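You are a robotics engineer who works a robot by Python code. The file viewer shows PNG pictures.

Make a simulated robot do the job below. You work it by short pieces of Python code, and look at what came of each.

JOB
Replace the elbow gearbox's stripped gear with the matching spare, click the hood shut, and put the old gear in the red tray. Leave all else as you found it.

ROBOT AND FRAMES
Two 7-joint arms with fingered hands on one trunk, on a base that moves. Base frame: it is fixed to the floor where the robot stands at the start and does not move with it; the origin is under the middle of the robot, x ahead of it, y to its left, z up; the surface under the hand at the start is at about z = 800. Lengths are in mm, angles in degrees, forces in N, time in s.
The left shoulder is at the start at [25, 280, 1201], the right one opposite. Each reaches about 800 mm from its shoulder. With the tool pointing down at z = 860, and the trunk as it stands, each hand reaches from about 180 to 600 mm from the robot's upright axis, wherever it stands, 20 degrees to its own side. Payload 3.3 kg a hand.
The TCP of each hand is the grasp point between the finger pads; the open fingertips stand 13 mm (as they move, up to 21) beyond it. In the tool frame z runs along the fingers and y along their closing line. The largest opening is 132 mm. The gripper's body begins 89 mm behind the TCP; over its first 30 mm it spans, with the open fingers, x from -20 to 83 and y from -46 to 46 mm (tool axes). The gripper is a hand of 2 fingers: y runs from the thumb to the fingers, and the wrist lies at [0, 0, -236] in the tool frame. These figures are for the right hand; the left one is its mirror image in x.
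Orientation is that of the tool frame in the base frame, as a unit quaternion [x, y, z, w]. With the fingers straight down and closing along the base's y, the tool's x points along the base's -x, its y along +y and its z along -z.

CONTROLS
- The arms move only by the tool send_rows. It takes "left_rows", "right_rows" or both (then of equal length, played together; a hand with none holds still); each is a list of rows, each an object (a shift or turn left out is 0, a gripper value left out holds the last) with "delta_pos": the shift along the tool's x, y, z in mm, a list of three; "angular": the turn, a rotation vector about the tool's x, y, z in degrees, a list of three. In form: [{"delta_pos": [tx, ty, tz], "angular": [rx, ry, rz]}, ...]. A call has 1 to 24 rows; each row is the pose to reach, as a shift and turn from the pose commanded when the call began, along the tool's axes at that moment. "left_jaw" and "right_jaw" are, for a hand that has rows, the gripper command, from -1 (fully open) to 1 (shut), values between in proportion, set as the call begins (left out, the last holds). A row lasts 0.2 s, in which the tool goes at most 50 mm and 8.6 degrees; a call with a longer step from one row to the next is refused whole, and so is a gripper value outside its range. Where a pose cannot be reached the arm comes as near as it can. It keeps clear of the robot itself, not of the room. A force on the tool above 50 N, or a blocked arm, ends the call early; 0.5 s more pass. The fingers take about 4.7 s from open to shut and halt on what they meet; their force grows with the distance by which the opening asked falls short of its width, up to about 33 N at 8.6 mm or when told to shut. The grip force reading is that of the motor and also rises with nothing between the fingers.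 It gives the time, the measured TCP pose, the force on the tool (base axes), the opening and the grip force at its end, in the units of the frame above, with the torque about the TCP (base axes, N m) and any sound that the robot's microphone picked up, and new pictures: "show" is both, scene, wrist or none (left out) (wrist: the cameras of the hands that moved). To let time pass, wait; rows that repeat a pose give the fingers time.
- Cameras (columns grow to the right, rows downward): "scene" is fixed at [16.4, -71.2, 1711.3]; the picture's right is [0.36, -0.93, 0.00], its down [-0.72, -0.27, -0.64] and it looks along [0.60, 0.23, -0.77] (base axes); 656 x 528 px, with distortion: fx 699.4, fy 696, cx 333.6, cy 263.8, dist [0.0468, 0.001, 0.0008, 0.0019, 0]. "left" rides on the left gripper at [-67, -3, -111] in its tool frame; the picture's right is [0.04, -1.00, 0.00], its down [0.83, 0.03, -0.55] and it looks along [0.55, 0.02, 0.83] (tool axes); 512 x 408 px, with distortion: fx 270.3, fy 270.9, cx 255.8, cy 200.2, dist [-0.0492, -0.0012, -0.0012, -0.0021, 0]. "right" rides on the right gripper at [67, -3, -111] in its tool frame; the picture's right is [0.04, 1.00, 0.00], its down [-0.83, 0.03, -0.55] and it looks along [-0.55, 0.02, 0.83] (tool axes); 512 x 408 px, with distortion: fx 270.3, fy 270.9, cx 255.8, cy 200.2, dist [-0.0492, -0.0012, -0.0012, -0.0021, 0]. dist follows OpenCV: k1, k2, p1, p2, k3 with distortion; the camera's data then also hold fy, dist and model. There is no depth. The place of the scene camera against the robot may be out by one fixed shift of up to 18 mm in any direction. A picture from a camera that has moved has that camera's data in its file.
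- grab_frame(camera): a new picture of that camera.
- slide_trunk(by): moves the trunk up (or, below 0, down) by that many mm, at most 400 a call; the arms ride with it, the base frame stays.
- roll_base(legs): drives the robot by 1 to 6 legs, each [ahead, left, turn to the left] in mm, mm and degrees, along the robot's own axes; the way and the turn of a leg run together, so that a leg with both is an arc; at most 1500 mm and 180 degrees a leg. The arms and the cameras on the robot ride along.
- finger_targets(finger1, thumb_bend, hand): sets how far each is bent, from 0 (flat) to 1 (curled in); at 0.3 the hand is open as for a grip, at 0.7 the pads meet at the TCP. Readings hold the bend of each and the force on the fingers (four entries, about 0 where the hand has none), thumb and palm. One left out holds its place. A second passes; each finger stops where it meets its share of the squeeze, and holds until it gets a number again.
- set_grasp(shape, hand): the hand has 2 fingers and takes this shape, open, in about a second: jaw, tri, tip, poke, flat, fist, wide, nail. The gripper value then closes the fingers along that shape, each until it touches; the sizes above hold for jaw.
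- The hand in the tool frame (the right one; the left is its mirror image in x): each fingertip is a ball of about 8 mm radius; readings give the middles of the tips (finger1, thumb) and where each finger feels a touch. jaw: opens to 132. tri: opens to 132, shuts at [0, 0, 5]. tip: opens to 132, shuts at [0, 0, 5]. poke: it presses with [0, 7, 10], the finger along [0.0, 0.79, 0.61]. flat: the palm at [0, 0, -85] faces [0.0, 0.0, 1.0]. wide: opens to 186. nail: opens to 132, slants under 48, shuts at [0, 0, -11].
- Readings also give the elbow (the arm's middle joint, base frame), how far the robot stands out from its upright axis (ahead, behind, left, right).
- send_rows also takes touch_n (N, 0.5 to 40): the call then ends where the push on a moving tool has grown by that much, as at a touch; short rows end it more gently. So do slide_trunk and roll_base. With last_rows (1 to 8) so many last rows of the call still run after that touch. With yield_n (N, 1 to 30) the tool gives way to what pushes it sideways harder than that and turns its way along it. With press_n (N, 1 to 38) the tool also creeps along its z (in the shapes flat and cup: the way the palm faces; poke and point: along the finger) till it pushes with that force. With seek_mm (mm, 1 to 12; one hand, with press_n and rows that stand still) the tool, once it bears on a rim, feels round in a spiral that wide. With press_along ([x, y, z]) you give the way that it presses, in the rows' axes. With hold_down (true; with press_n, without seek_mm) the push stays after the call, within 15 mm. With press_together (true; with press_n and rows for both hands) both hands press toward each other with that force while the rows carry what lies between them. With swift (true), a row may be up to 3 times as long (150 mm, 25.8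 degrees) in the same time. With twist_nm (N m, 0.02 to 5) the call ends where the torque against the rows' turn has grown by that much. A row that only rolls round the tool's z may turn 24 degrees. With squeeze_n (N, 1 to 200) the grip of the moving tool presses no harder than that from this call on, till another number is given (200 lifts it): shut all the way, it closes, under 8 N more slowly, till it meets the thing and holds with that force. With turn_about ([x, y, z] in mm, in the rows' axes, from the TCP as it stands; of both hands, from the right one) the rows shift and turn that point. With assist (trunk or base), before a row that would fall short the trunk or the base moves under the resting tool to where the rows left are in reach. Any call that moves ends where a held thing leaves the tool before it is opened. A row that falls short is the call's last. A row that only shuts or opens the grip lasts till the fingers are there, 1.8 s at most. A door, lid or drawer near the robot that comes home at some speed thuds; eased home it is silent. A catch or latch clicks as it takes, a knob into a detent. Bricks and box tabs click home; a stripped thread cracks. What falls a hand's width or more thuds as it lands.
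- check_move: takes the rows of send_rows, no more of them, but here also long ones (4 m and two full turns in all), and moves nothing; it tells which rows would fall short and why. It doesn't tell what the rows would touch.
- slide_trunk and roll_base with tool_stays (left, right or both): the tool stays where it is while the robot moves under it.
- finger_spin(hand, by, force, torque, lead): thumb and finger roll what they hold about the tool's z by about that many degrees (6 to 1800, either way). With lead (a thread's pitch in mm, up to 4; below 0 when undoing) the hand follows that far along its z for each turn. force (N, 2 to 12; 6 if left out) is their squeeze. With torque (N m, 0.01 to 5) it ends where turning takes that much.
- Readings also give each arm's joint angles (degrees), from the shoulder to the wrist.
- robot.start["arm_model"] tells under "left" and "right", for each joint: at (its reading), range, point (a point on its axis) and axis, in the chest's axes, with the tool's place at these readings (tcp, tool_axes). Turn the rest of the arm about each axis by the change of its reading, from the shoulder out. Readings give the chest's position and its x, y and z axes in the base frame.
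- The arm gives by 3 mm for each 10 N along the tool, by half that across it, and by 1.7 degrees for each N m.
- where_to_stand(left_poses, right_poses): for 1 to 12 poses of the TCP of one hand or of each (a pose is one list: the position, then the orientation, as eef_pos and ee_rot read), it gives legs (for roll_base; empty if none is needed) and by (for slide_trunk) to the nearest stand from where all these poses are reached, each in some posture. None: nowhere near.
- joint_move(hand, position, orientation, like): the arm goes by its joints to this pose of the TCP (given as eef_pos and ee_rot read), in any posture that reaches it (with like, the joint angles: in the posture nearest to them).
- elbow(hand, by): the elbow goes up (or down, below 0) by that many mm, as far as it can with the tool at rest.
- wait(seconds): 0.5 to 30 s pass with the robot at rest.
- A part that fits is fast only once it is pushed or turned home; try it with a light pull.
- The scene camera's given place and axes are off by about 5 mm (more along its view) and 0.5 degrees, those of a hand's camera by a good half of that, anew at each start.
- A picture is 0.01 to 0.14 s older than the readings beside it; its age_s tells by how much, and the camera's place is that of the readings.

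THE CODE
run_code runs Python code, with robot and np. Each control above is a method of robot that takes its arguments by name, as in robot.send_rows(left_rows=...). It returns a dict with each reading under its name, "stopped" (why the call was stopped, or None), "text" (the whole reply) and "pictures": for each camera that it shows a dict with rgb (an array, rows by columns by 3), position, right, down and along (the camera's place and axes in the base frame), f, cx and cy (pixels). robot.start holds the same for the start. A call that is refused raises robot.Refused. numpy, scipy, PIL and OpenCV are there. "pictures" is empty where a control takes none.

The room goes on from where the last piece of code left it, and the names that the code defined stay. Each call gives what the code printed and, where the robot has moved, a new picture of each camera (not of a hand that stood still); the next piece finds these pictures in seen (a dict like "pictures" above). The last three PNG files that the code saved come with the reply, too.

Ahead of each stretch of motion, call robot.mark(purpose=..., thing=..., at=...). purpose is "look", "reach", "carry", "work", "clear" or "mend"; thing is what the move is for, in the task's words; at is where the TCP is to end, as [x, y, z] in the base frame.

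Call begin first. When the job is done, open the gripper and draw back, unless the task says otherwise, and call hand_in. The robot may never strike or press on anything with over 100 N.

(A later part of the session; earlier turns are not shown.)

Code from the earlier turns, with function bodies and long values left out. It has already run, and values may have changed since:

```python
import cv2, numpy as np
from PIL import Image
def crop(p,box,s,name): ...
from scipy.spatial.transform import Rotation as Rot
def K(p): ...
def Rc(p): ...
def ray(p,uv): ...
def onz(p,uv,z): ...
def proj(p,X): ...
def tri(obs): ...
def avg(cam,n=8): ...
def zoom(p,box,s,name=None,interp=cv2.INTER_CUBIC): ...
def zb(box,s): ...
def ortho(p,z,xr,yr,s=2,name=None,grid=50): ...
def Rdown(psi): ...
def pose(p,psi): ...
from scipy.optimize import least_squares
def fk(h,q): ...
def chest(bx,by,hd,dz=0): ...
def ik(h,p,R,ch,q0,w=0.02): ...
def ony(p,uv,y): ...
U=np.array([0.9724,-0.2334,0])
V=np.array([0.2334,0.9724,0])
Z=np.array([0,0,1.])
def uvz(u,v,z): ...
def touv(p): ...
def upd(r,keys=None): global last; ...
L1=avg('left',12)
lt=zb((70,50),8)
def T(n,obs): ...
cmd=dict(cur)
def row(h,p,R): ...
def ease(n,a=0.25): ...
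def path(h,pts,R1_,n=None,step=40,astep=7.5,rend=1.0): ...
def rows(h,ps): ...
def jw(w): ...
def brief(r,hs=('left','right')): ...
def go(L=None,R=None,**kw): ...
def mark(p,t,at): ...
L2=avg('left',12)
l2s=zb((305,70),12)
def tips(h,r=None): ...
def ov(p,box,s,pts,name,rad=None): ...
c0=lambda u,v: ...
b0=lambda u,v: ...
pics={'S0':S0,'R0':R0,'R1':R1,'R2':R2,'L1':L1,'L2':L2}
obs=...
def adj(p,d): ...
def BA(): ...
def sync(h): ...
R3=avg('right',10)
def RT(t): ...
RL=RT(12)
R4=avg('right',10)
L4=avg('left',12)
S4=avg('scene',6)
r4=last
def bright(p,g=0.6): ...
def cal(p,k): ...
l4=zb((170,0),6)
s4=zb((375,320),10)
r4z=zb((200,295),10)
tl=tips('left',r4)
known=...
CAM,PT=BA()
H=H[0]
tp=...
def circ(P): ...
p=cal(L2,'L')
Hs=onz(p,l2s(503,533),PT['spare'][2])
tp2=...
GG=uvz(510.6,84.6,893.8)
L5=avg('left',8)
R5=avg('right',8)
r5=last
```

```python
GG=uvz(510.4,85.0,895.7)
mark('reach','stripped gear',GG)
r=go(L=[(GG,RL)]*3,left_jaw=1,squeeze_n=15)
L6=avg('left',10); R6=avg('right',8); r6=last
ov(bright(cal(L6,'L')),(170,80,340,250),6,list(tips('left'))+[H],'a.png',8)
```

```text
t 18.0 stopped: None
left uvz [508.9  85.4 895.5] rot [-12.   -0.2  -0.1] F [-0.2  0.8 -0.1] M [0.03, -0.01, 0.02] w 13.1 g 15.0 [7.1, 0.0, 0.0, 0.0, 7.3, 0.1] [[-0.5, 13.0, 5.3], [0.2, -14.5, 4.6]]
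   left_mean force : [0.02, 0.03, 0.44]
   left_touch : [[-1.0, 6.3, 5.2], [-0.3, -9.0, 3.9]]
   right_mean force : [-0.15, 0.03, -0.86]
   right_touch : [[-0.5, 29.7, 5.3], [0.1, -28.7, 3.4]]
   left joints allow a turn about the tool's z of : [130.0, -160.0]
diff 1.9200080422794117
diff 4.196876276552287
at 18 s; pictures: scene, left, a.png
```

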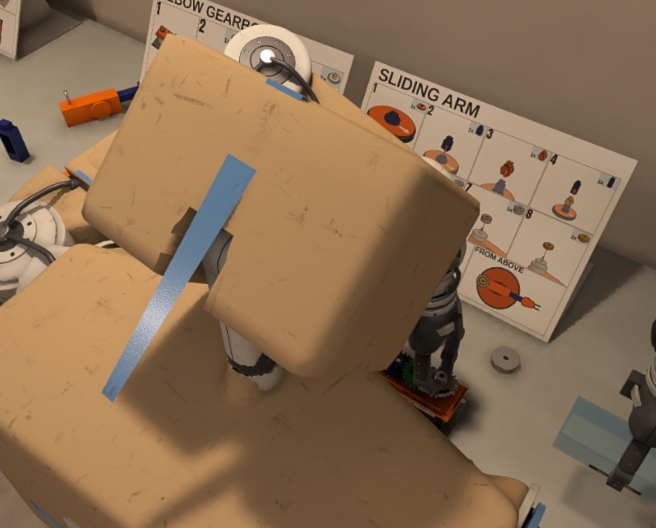

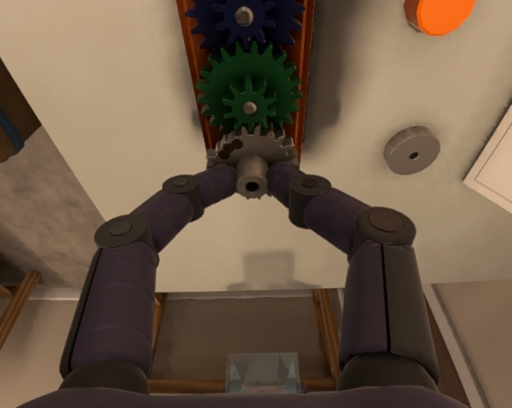

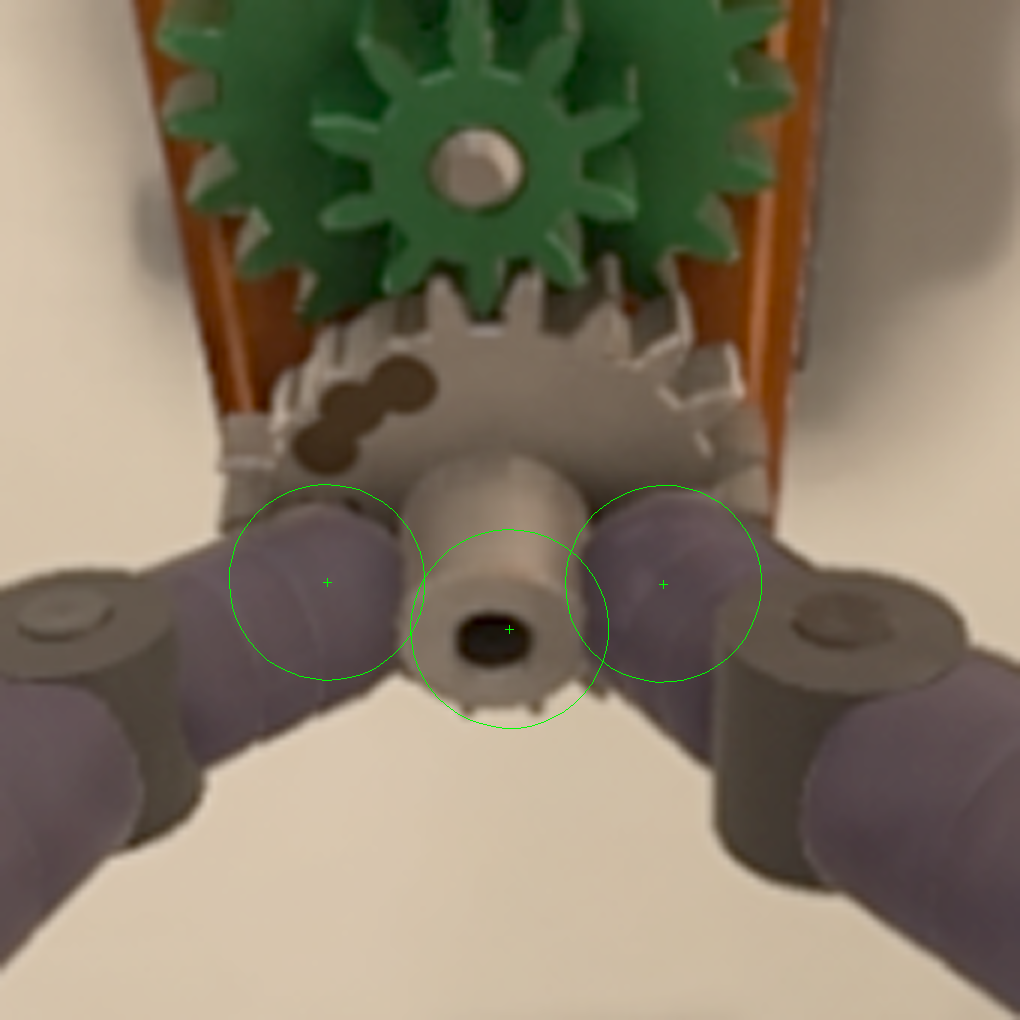

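```python
mark('work','stripped gear',GG+Z*28)
r=go(L=[(GG+Z*d,RL) for d in (1.5,4,8,13,19,25,28)],squeeze_n=25)
L7=avg('left',10); R7=avg('right',8); S7=avg('scene',4); r7=last
zoom(bright(L7),(170,40,340,250),6,'a.png'); zoom(bright(R7),(200,295,300,390),10,'c.png');
```

```text
t 19.7 stopped: None
left uvz [510.4  85.1 923.2] rot [-12.   -0.2  -0.1] F [ 0.  -0.6 -0.5] M [0.03, 0.0, 0.02] w 13.7 g 25.0 [21.7, 0.1, 0.1, 0.1, 22.2, 0.0] [[0.0, 11.7, 4.5], [-0.5, -13.2, 3.9]]
   left_touch : [[-1.0, 8.0, 4.0], [0.0, -7.9, 3.3]]
   right_touch : [[-0.3, 28.8, 5.5], [0.2, -29.1, 3.6]]
   left joints allow a turn about the tool's z of : [140.0, -160.0]
diff 1.7737997217116013
diff 2.396240234375
diff 0.8148270048041389
at 20 s; pictures: scene, left, a.png, c.png
```

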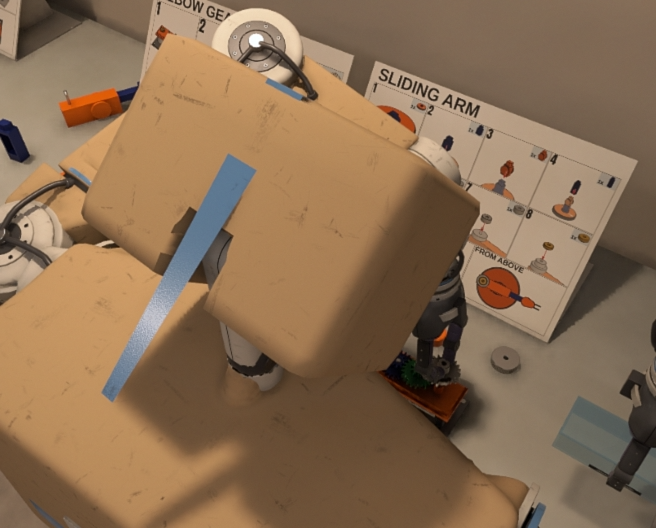

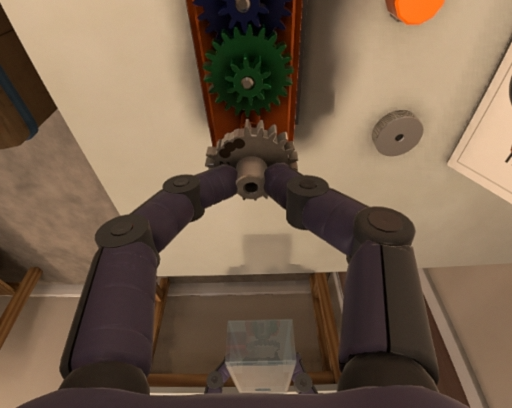

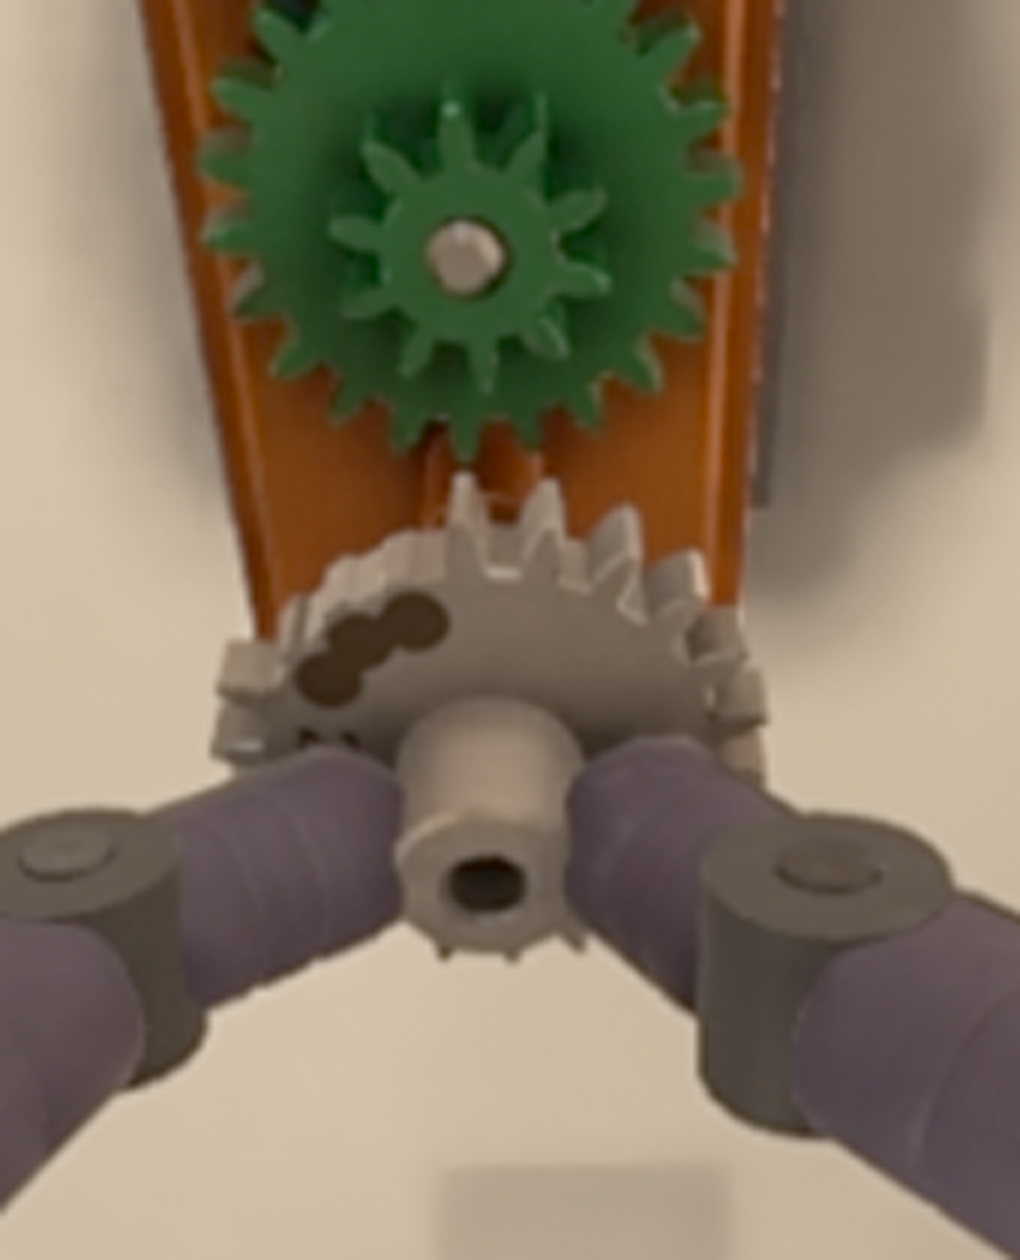

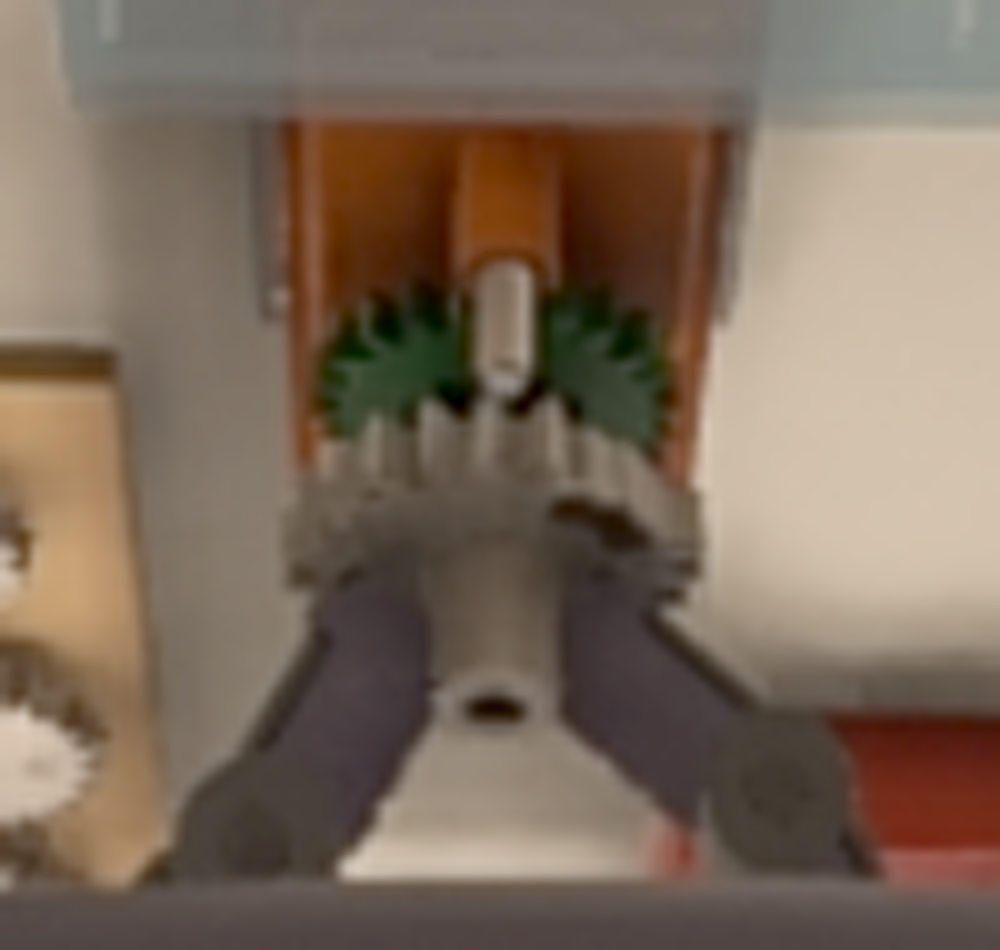

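```python
cs=[T('tray',[(cal(L1,'L'),lt(*a_)),(cal(L2,'L'),b_)]) for a_,b_ in [((75,120),(208,49)),((795,130),(213,169)),((845,662),(132,170)),((225,645),(105,49))]]
TC=touv(np.mean(cs,0)); print(TC)
tgt=uvz(TC[0]+3,TC[1],838)
pl=path('left',[uvz(500,160,935),uvz(450,350,905),uvz(TC[0]+3,TC[1]-5,865),tgt],RL,n=13)
ck=robot.check_move(left_rows=rows('left',pl+[(tgt-Z*20,RL)]))['text']; print(ck)
if ck.startswith('every') and abs(TC[0]-430)<12 and abs(TC[1]-415)<15:
    mark('carry','old gear',tgt-Z*13)
    r=go(L=pl)
    r=go(L=[(tgt-Z*d,RL) for d in (4,7,9,11,13,15,17,19)],touch_n=2.5)
```

```text
tray [575.6 342.3 822.1] uv [479.8 467.2 822.1] [0.9 0.9]
tray [538.6 226.7 822.6] uv [470.8 346.1 822.6] [0.2 0.2]
tray [454.1 253.6 831.1] uv [382.4 352.6 831.1] [0.9 0.9]
tray [487.3 368.4 823.5] uv [387.9 472.  823.5] [0.9 0.9]
[430.2 409.5 824.8]
every row is in reach
left fingertips at the last pose, as now bent (base frame): [[504.0, 300.0, 813.0], [529.0, 294.0, 813.0]]
t 23.5 stopped: None
left uvz [432.1 410.4 834.5] rot [-12.1   0.   -0.1] F [0.2 0.7 0.5] M [0.01, -0.03, -0.01] w 13.7 g 25.1 [21.8, 0.0, 0.0, 0.0, 22.1, 0.0] [[0.0, 11.7, 4.5], [-0.5, -13.2, 3.9]]
   left_touch : [[-0.7, 7.9, 4.0], [-0.4, -7.3, 4.5]]
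   right_touch : [[0.0, 28.7, 5.0], [0.4, -28.6, 4.0]]
   left joints allow a turn about the tool's z of : [150.0, -190.0]
t 25.3 stopped: stopped in row 6 (left hand): the force on the tool changed by as much as was asked; the commanded pose now lies on the row's line, as far along as the tool got
left uvz [432.9 410.8 825.3] rot [-12.2   0.1  -0.1] F [ 0.5 -0.1  1.8] M [-0.03, 0.0, 0.01] w 13.7 g 24.7 [22.5, 0.0, 0.0, 0.0, 23.1, 0.0] [[0.0, 11.7, 4.5], [-0.2, -13.0, 3.0]]
   left_touch : [[-1.1, 8.4, 3.6], [0.7, -8.6, 3.5]]
   right_touch : [[-0.4, 28.8, 5.0], [-0.2, -29.4, 4.0]]
   left joints allow a turn about the tool's z of : [140.0, -190.0]
   stopped in row 6 (left hand) : the force on the tool changed by as much as was asked; the commanded pose now lies on the row's line, as far along as the tool got
at 25 s; pictures: scene, left
```

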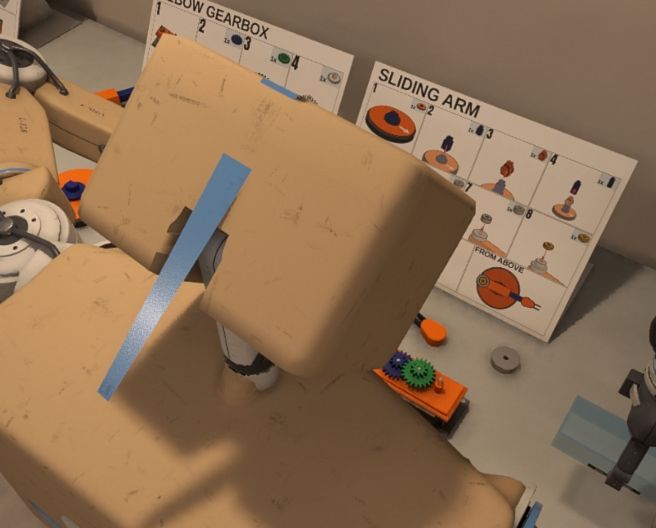

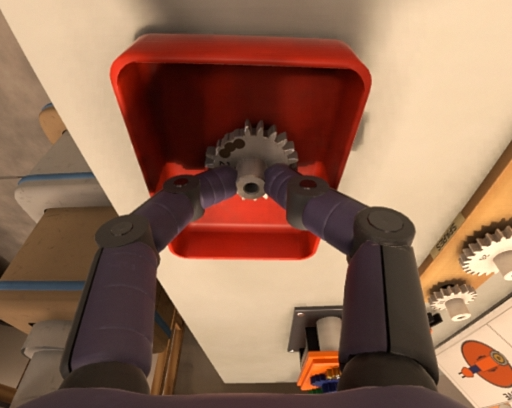

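```python
R8=avg('right',8); S8=avg('scene',4)
p0=cmd['left'][0]
mark('clear','old gear',p0+Z*25)
r=go(L=[cmd['left']]*2,left_jaw=jw(28))
SP=uvz(609.8,409,838.3)
q=touv(p0)
pl=path('left',[p0+Z*20,uvz(q[0]+25,q[1],868),uvz(570,409,880),SP+Z*22],RL,n=9)
ck=robot.check_move(left_rows=rows('left',pl+[(SP,RL)]))['text']; print(ck)
if ck.startswith('every') and r['left_width']>22:
    mark('reach','matching spare gear',SP)
    r=go(L=pl)
    L9=avg('left',10); r9=last
    ov(bright(cal(L9,'L')),(170,60,340,230),6,list(tips('left'))+[PT['spare']],'a.png')
zoom(bright(R8),(200,295,300,390),10,'c.png');
```

```text
diff 1.6837421492034315
diff 0.8155458933850702
t 26.4 stopped: None
left uvz [432.7 411.  825.5] rot [-12.2   0.1  -0.1] F [0.4 0.8 2.3] M [0.02, 0.04, 0.0] w 31.5 g 0.2 [1.9, 0.0, 0.0, 0.0, 0.1, 0.0] [[0.3, 22.4, 5.4], [0.1, -24.0, 4.6]]
   left_mean force : [0.1, -0.01, 2.0]
   left_touch : [[-4.8, 21.3, 13.7], None]
   right_mean force : [-0.08, -0.16, -0.85]
   right_touch : [[0.0, 28.9, 4.5], [-0.1, -28.6, 4.6]]
   left joints allow a turn about the tool's z of : [140.0, -190.0]
every row is in reach
left fingertips at the last pose, as now bent (base frame): [[665.0, 260.0, 833.0], [710.0, 250.0, 834.0]]
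t 28.8 stopped: None
left uvz [609.9 408.9 860. ] rot [-11.9   0.1   0.2] F [0.4 0.4 0. ] M [-0.02, 0.0, -0.02] w 28.8 g 0.1 [0.1, 0.1, 0.0, 0.0, 0.0, 0.0] [[0.4, 22.0, 5.8], [-0.1, -22.8, 4.4]]
   right_touch : [[-0.2, 28.7, 5.2], [0.5, -28.5, 4.3]]
   left joints allow a turn about the tool's z of : [140.0, -220.0]
diff 7.92501851000817
at 29 s; pictures: scene, left, a.png, c.png
```

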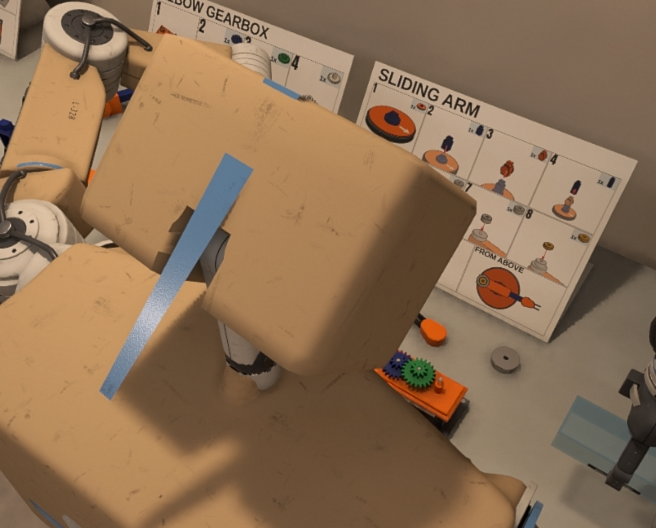

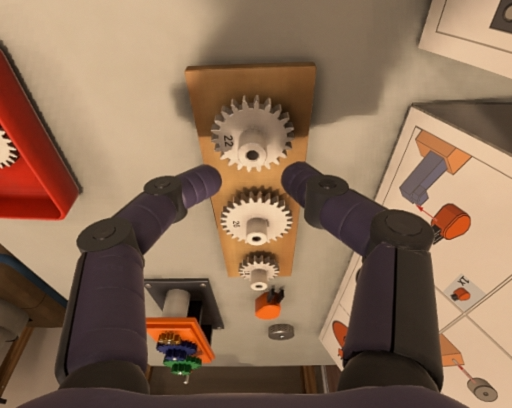

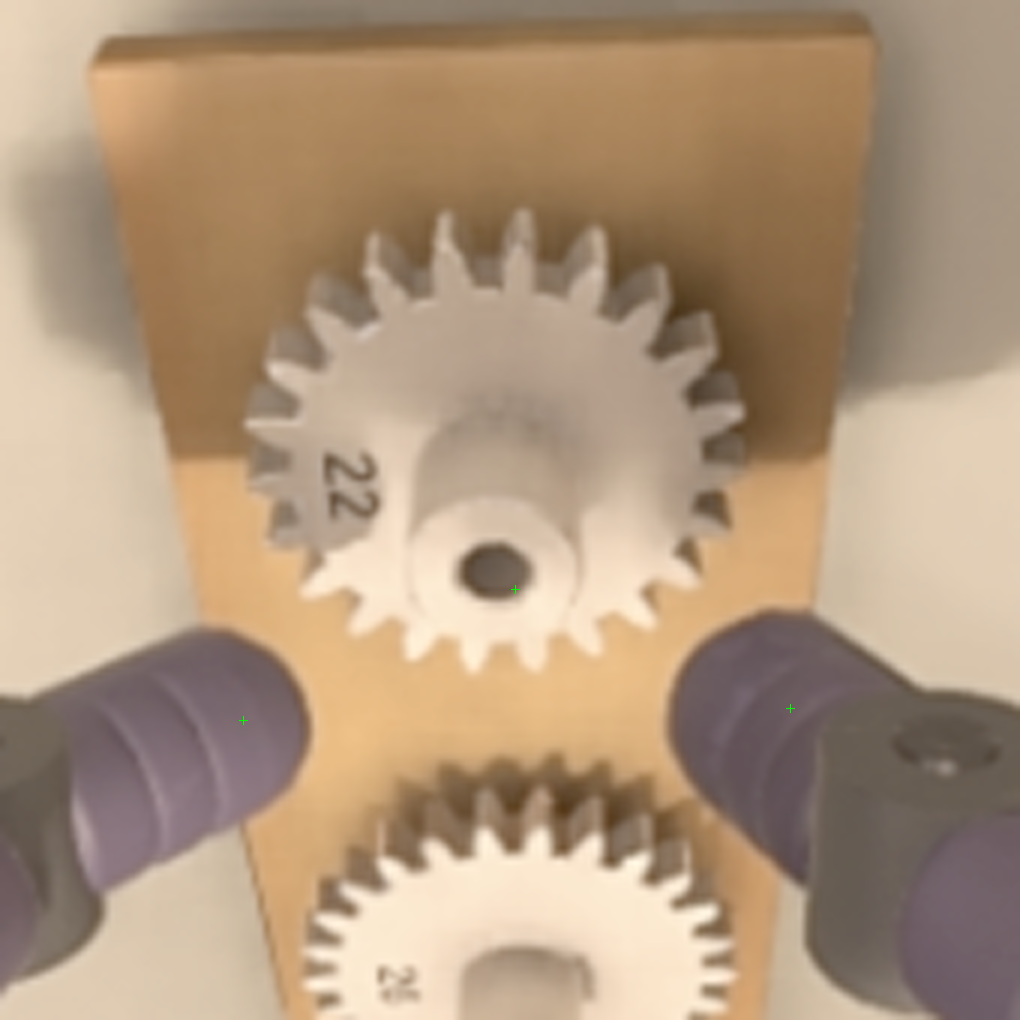

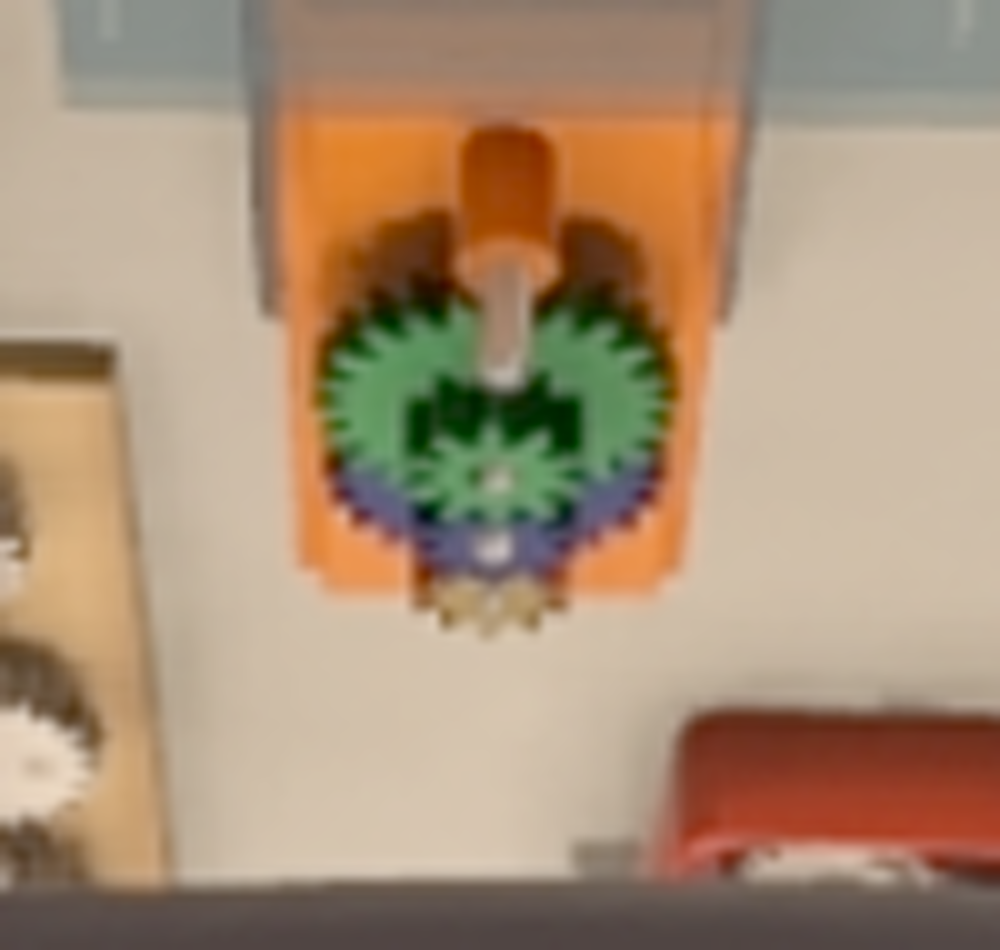

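```python
l9=zb((170,60),6)
def fitgear(p,hub,tp,tilt=False,x0=None,hh=14.0):
    tp=np.array(tp)
    def model(x):
        Rg=Rot.from_rotvec(np.radians(U*x[4]+V*x[5])) if tilt else Rot.identity()
        c_=uvz(*x[:3]); an=np.radians(90+x[3]+np.arange(22)*360/22)
        return c_,c_+Rg.apply(24*(np.outer(np.cos(an),U)+np.outer(np.sin(an),V))-hh*Z)
    def f(x):
        c_,Tt=model(x); Q=proj(p,Tt); d=tp[:,None]-Q[None]; i=np.linalg.norm(d,axis=2).argmin(1)
        return np.r_[3*(proj(p,c_)[0]-hub),d[np.arange(len(tp)),i].ravel(),1e-3*x[4:]]
    s=least_squares(f,np.r_[x0,0,0]); return s.x,np.sqrt(np.mean(s.fun**2))
tp9=[(441,243),(520,243),(596,262),(664,298),(716,349),(745,410),(748,472),(733,535),(702,587),(656,630),(600,657),(537,672),(472,673),(408,660),(349,635),(302,597),(266,545),(247,486),(246,425),(266,363),(309,308),(369,268)]
np.set_printoptions(precision=2)
g9=fitgear(cal(L9,'L'),l9(496,571),[l9(*t) for t in tp9],x0=[608.5,409,837,-8]);print(g9)
g4=fitgear(cal(L4,'L'),l4(490,942),[l4(*t) for t in tp],x0=[510.7,83,895,-8]);print(g4)
l6=zb((170,80),6)
for pp,rr,uv in [(L5,r5,l6(479,637)),(L6,r6,l6(493,640))]:
    X=touv(onz(cal(pp,'L'),uv,895)); print(X,X-touv(np.array(rr['left_eef_pos'])))
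for pp,rr in [(L4,r4),(L5,r5),(L6,r6),(L9,r9)]:
    print(Rot.from_quat(rr['left_ee_rot']).inv().apply(pp['position']-rr['left_eef_pos']))
```

```text
(array([608.56, 409.03, 836.83,  -8.01,   0.  ,   0.  ]), np.float64(0.35016248332062644))
(array([510.67,  83.81, 895.24,  -7.93,   0.  ,   0.  ]), np.float64(0.47538275131017893))
[510.32  83.8  895.  ] [-0.46 -0.34 -0.1 ]
[509.47  82.27 895.  ] [ 0.55 -3.17 -0.5 ]
[ -66.32   -1.72 -111.14]
[ -66.63   -1.94 -110.6 ]
[ -66.16   -2.69 -111.99]
[ -66.38   -0.49 -111.24]
at 29 s; pictures: none, as the robot has not moved
```

```python
def nom(p,h='left',P=None):
    # camera placed from the commanded pose (free of reading noise)
    P=P or cmd[h]; q=dict(p)
    q['position']=P[0]+P[1].apply(CT); M=P[1].as_matrix()@MT; q['right'],q['down'],q['along']=M.T
    return cal(q,'L')
prs=[(L4,r4),(L5,r5),(L6,r6),(L7,r7),(L9,r9)]
CT=np.mean([Rot.from_quat(rr['left_ee_rot']).inv().apply(pp['position']-rr['left_eef_pos']) for pp,rr in prs],0)
MT=Rot.concatenate([Rot.from_quat(rr['left_ee_rot']).inv()*Rot.from_matrix(Rc(pp)) for pp,rr in prs]).mean().as_matrix()
O=(np.zeros(3),RL)
g6=fitgear(nom(L6,P=O),l6(493,640),[l6(*t) for t in [(438,280),(527,280),(610,303),(690,338),(743,393),(220,463),(222,532),(467,715),(538,713),(605,697)]],x0=[0,-1,0,-8]);print(g6)
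g9=fitgear(nom(L9,P=O),l9(496,571),[l9(*t) for t in tp9],x0=[0,0,-23,-8]);print(g9)
d=g9[0][:3]-g6[0][:3]; print(d)
SP=cmd['left'][0]+uvz(*d); print(touv(SP))
if abs(d[2]+22.5)<2.5 and np.abs(d[:2]).max()<3:
    mark('reach','matching spare gear',SP)
    r=go(L=path('left',[SP],RL,n=4),left_jaw=jw(23),touch_n=3)
    L10=avg('left',10); r10=last
    im=np.hstack([zoom(bright(L10),(195,110,310,220),6),zoom(bright(L6),(195,110,310,220),6)]); Image.fromarray(im).save('a.png')
```

```text
(array([ 0.3 , -1.66, -0.4 , -8.85,  0.  ,  0.  ]), np.float64(0.6475331709758108))
(array([  0.44,   0.34, -22.9 ,  -8.35,   0.  ,   0.  ]), np.float64(0.33835533593296624))
[  0.13   2.01 -22.49]
[609.96 411.02 837.81]
t 30.2 stopped: None
left uvz [608.76 409.91 837.8 ] rot [-11.86   0.15   0.28] F [-0.03 -0.32  0.9 ] M [0.0, 0.0, -0.01] w 22.5 g 0.1 [0.0, 0.0, 0.1, 0.0, 0.1, 0.0] [[0.4, 19.3, 4.9], [-0.2, -20.6, 5.1]]
   right_touch : [[-0.8, 28.9, 4.7], [-0.2, -29.2, 4.0]]
   left joints allow a turn about the tool's z of : [140.0, -220.0]
diff 5.759724137050654
at 30 s; pictures: scene, left, a.png
```

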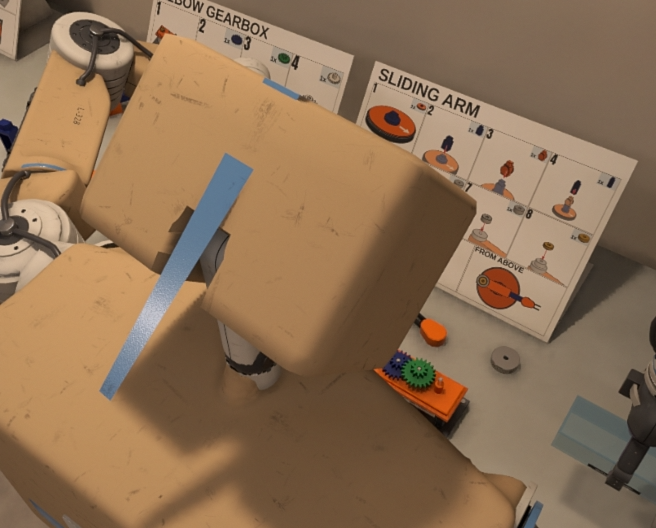

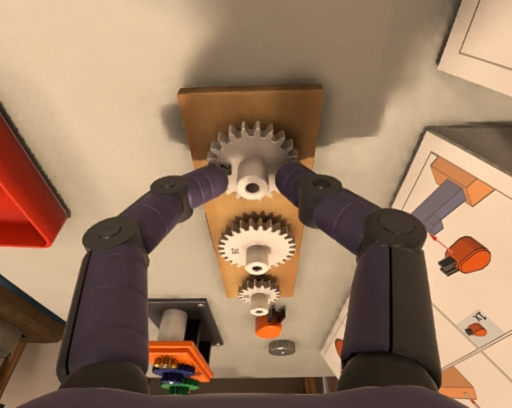

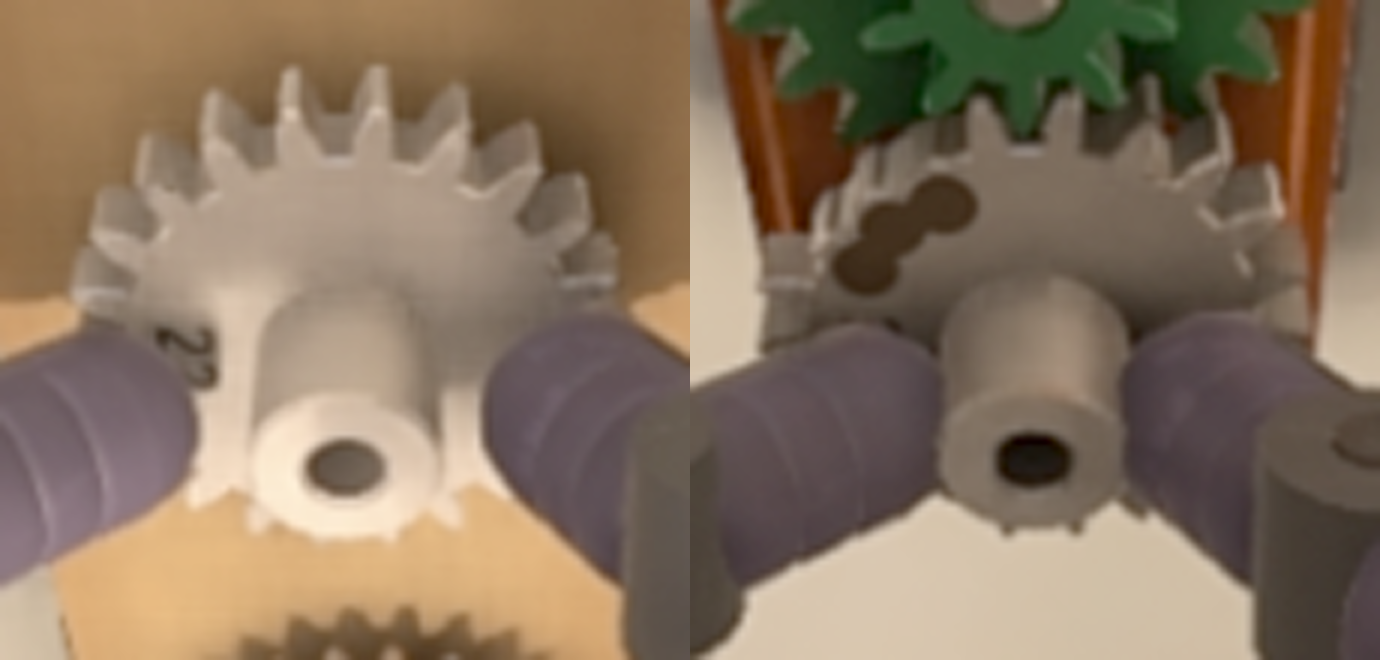

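```python
SP=SP+uvz(0.2,-0.4,0.2)
mark('reach','matching spare gear',SP)
r=go(L=[(SP,RL)]*3,left_jaw=1,squeeze_n=22)
L11=avg('left',6)
if 11<r['left_width']<18:
    mark('carry','matching spare gear',SP+Z*28)
    r=go(L=[(SP+Z*d,RL) for d in (2,6,12,20,28)])
    L12=avg('left',10); r12=last
    im=np.hstack([zoom(bright(L11),(195,110,310,220),6),zoom(bright(L12),(195,110,310,220),6)]); Image.fromarray(im).save('a.png')
```

```text
t 31.6 stopped: None
left uvz [611.06 410.15 838.4 ] rot [-11.94   0.06   0.35] F [ 0.32  0.39 -0.3 ] M [-0.01, 0.0, 0.0] w 13.3 g 22.3 [18.8, 0.0, 0.0, 0.0, 18.7, 0.1] [[-0.5, 13.6, 3.9], [0.2, -12.3, 4.1]]
   left_mean force : [0.12, 0.2, -0.21]
   left_touch : [[2.0, 9.0, 4.1], [1.9, -7.0, 4.0]]
   right_mean force : [-0.32, 0.16, -0.87]
   right_touch : [[0.4, 28.9, 5.2], [0.1, -28.7, 4.2]]
   left joints allow a turn about the tool's z of : [140.0, -220.0]
diff 5.353801253574346
t 32.9 stopped: None
left uvz [609.34 410.05 865.8 ] rot [-11.87   0.15   0.35] F [-0.32 -0.8  -0.8 ] M [-0.03, -0.05, 0.04] w 13.3 g 22.5 [19.0, 0.0, 0.0, 0.1, 19.0, 0.0] [[-0.5, 13.6, 3.9], [0.2, -12.3, 4.1]]
   left_touch : [[0.8, 9.0, 4.6], [-0.2, -7.3, 4.6]]
   right_touch : [[0.3, 29.1, 5.1], [-0.4, -28.9, 4.7]]
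   left joints allow a turn about the tool's z of : [140.0, -220.0]
diff 1.7048228145424837
at 33 s; pictures: scene, left, a.png
```

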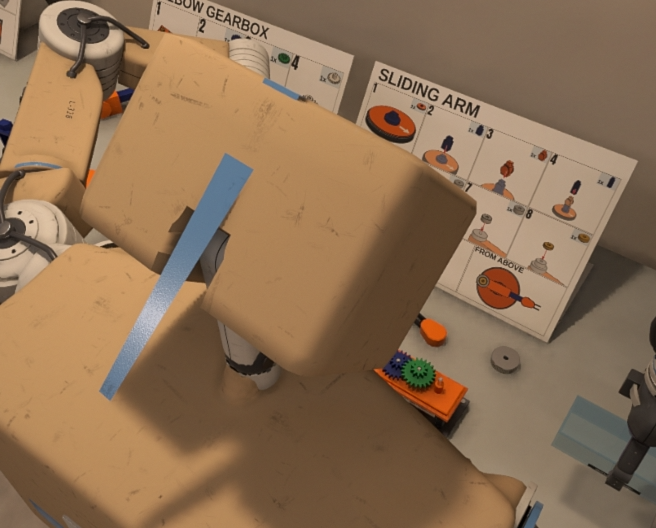

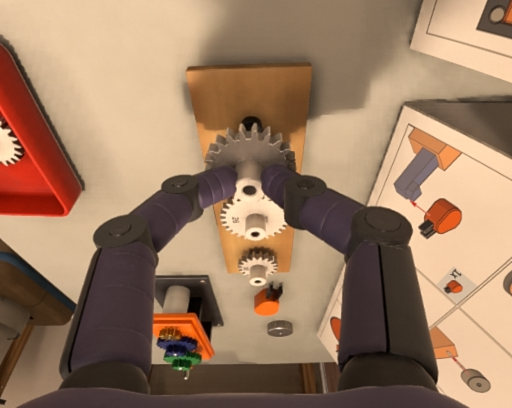

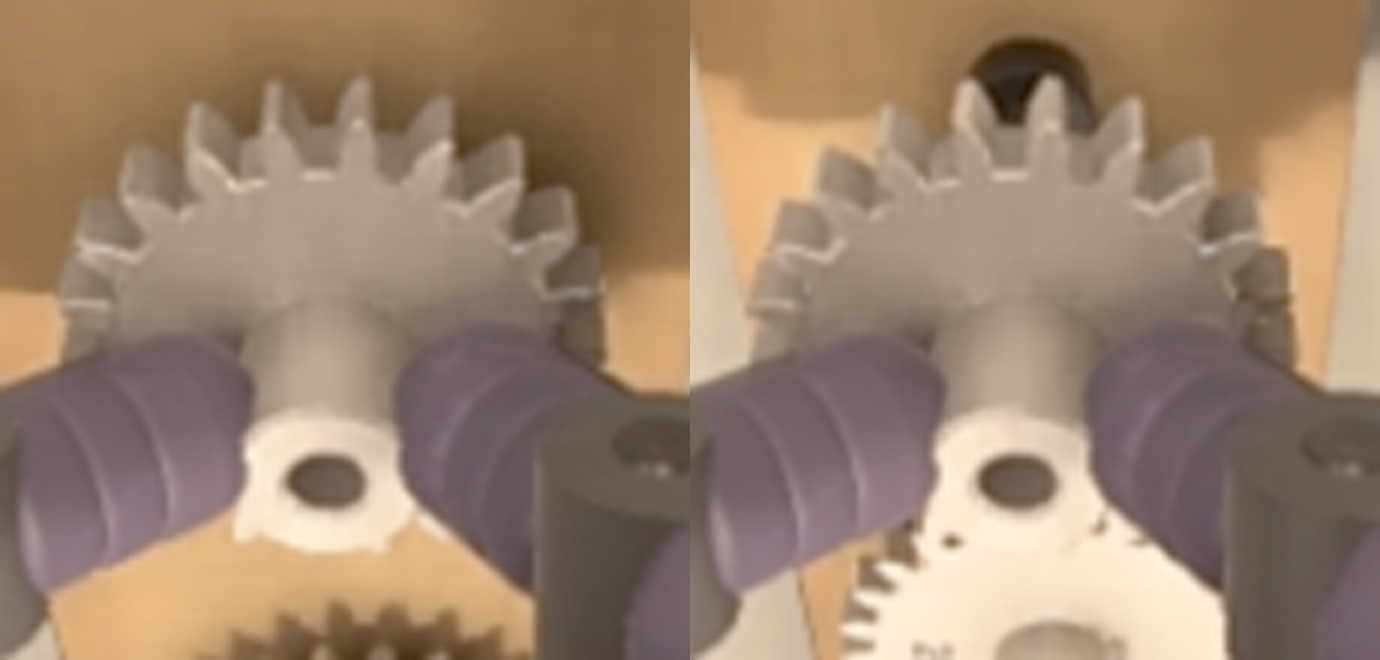

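```python
lz=zb((195,110),12)
zoom(bright(L12),(195,110,310,210),12,'a.png'); zoom(bright(L7),(195,110,310,210),12,'b.png'); zoom(bright(L7,.5),(205,45,295,125),12,'c.png');
```

```text
at 33 s; pictures: a.png, b.png, c.png
```

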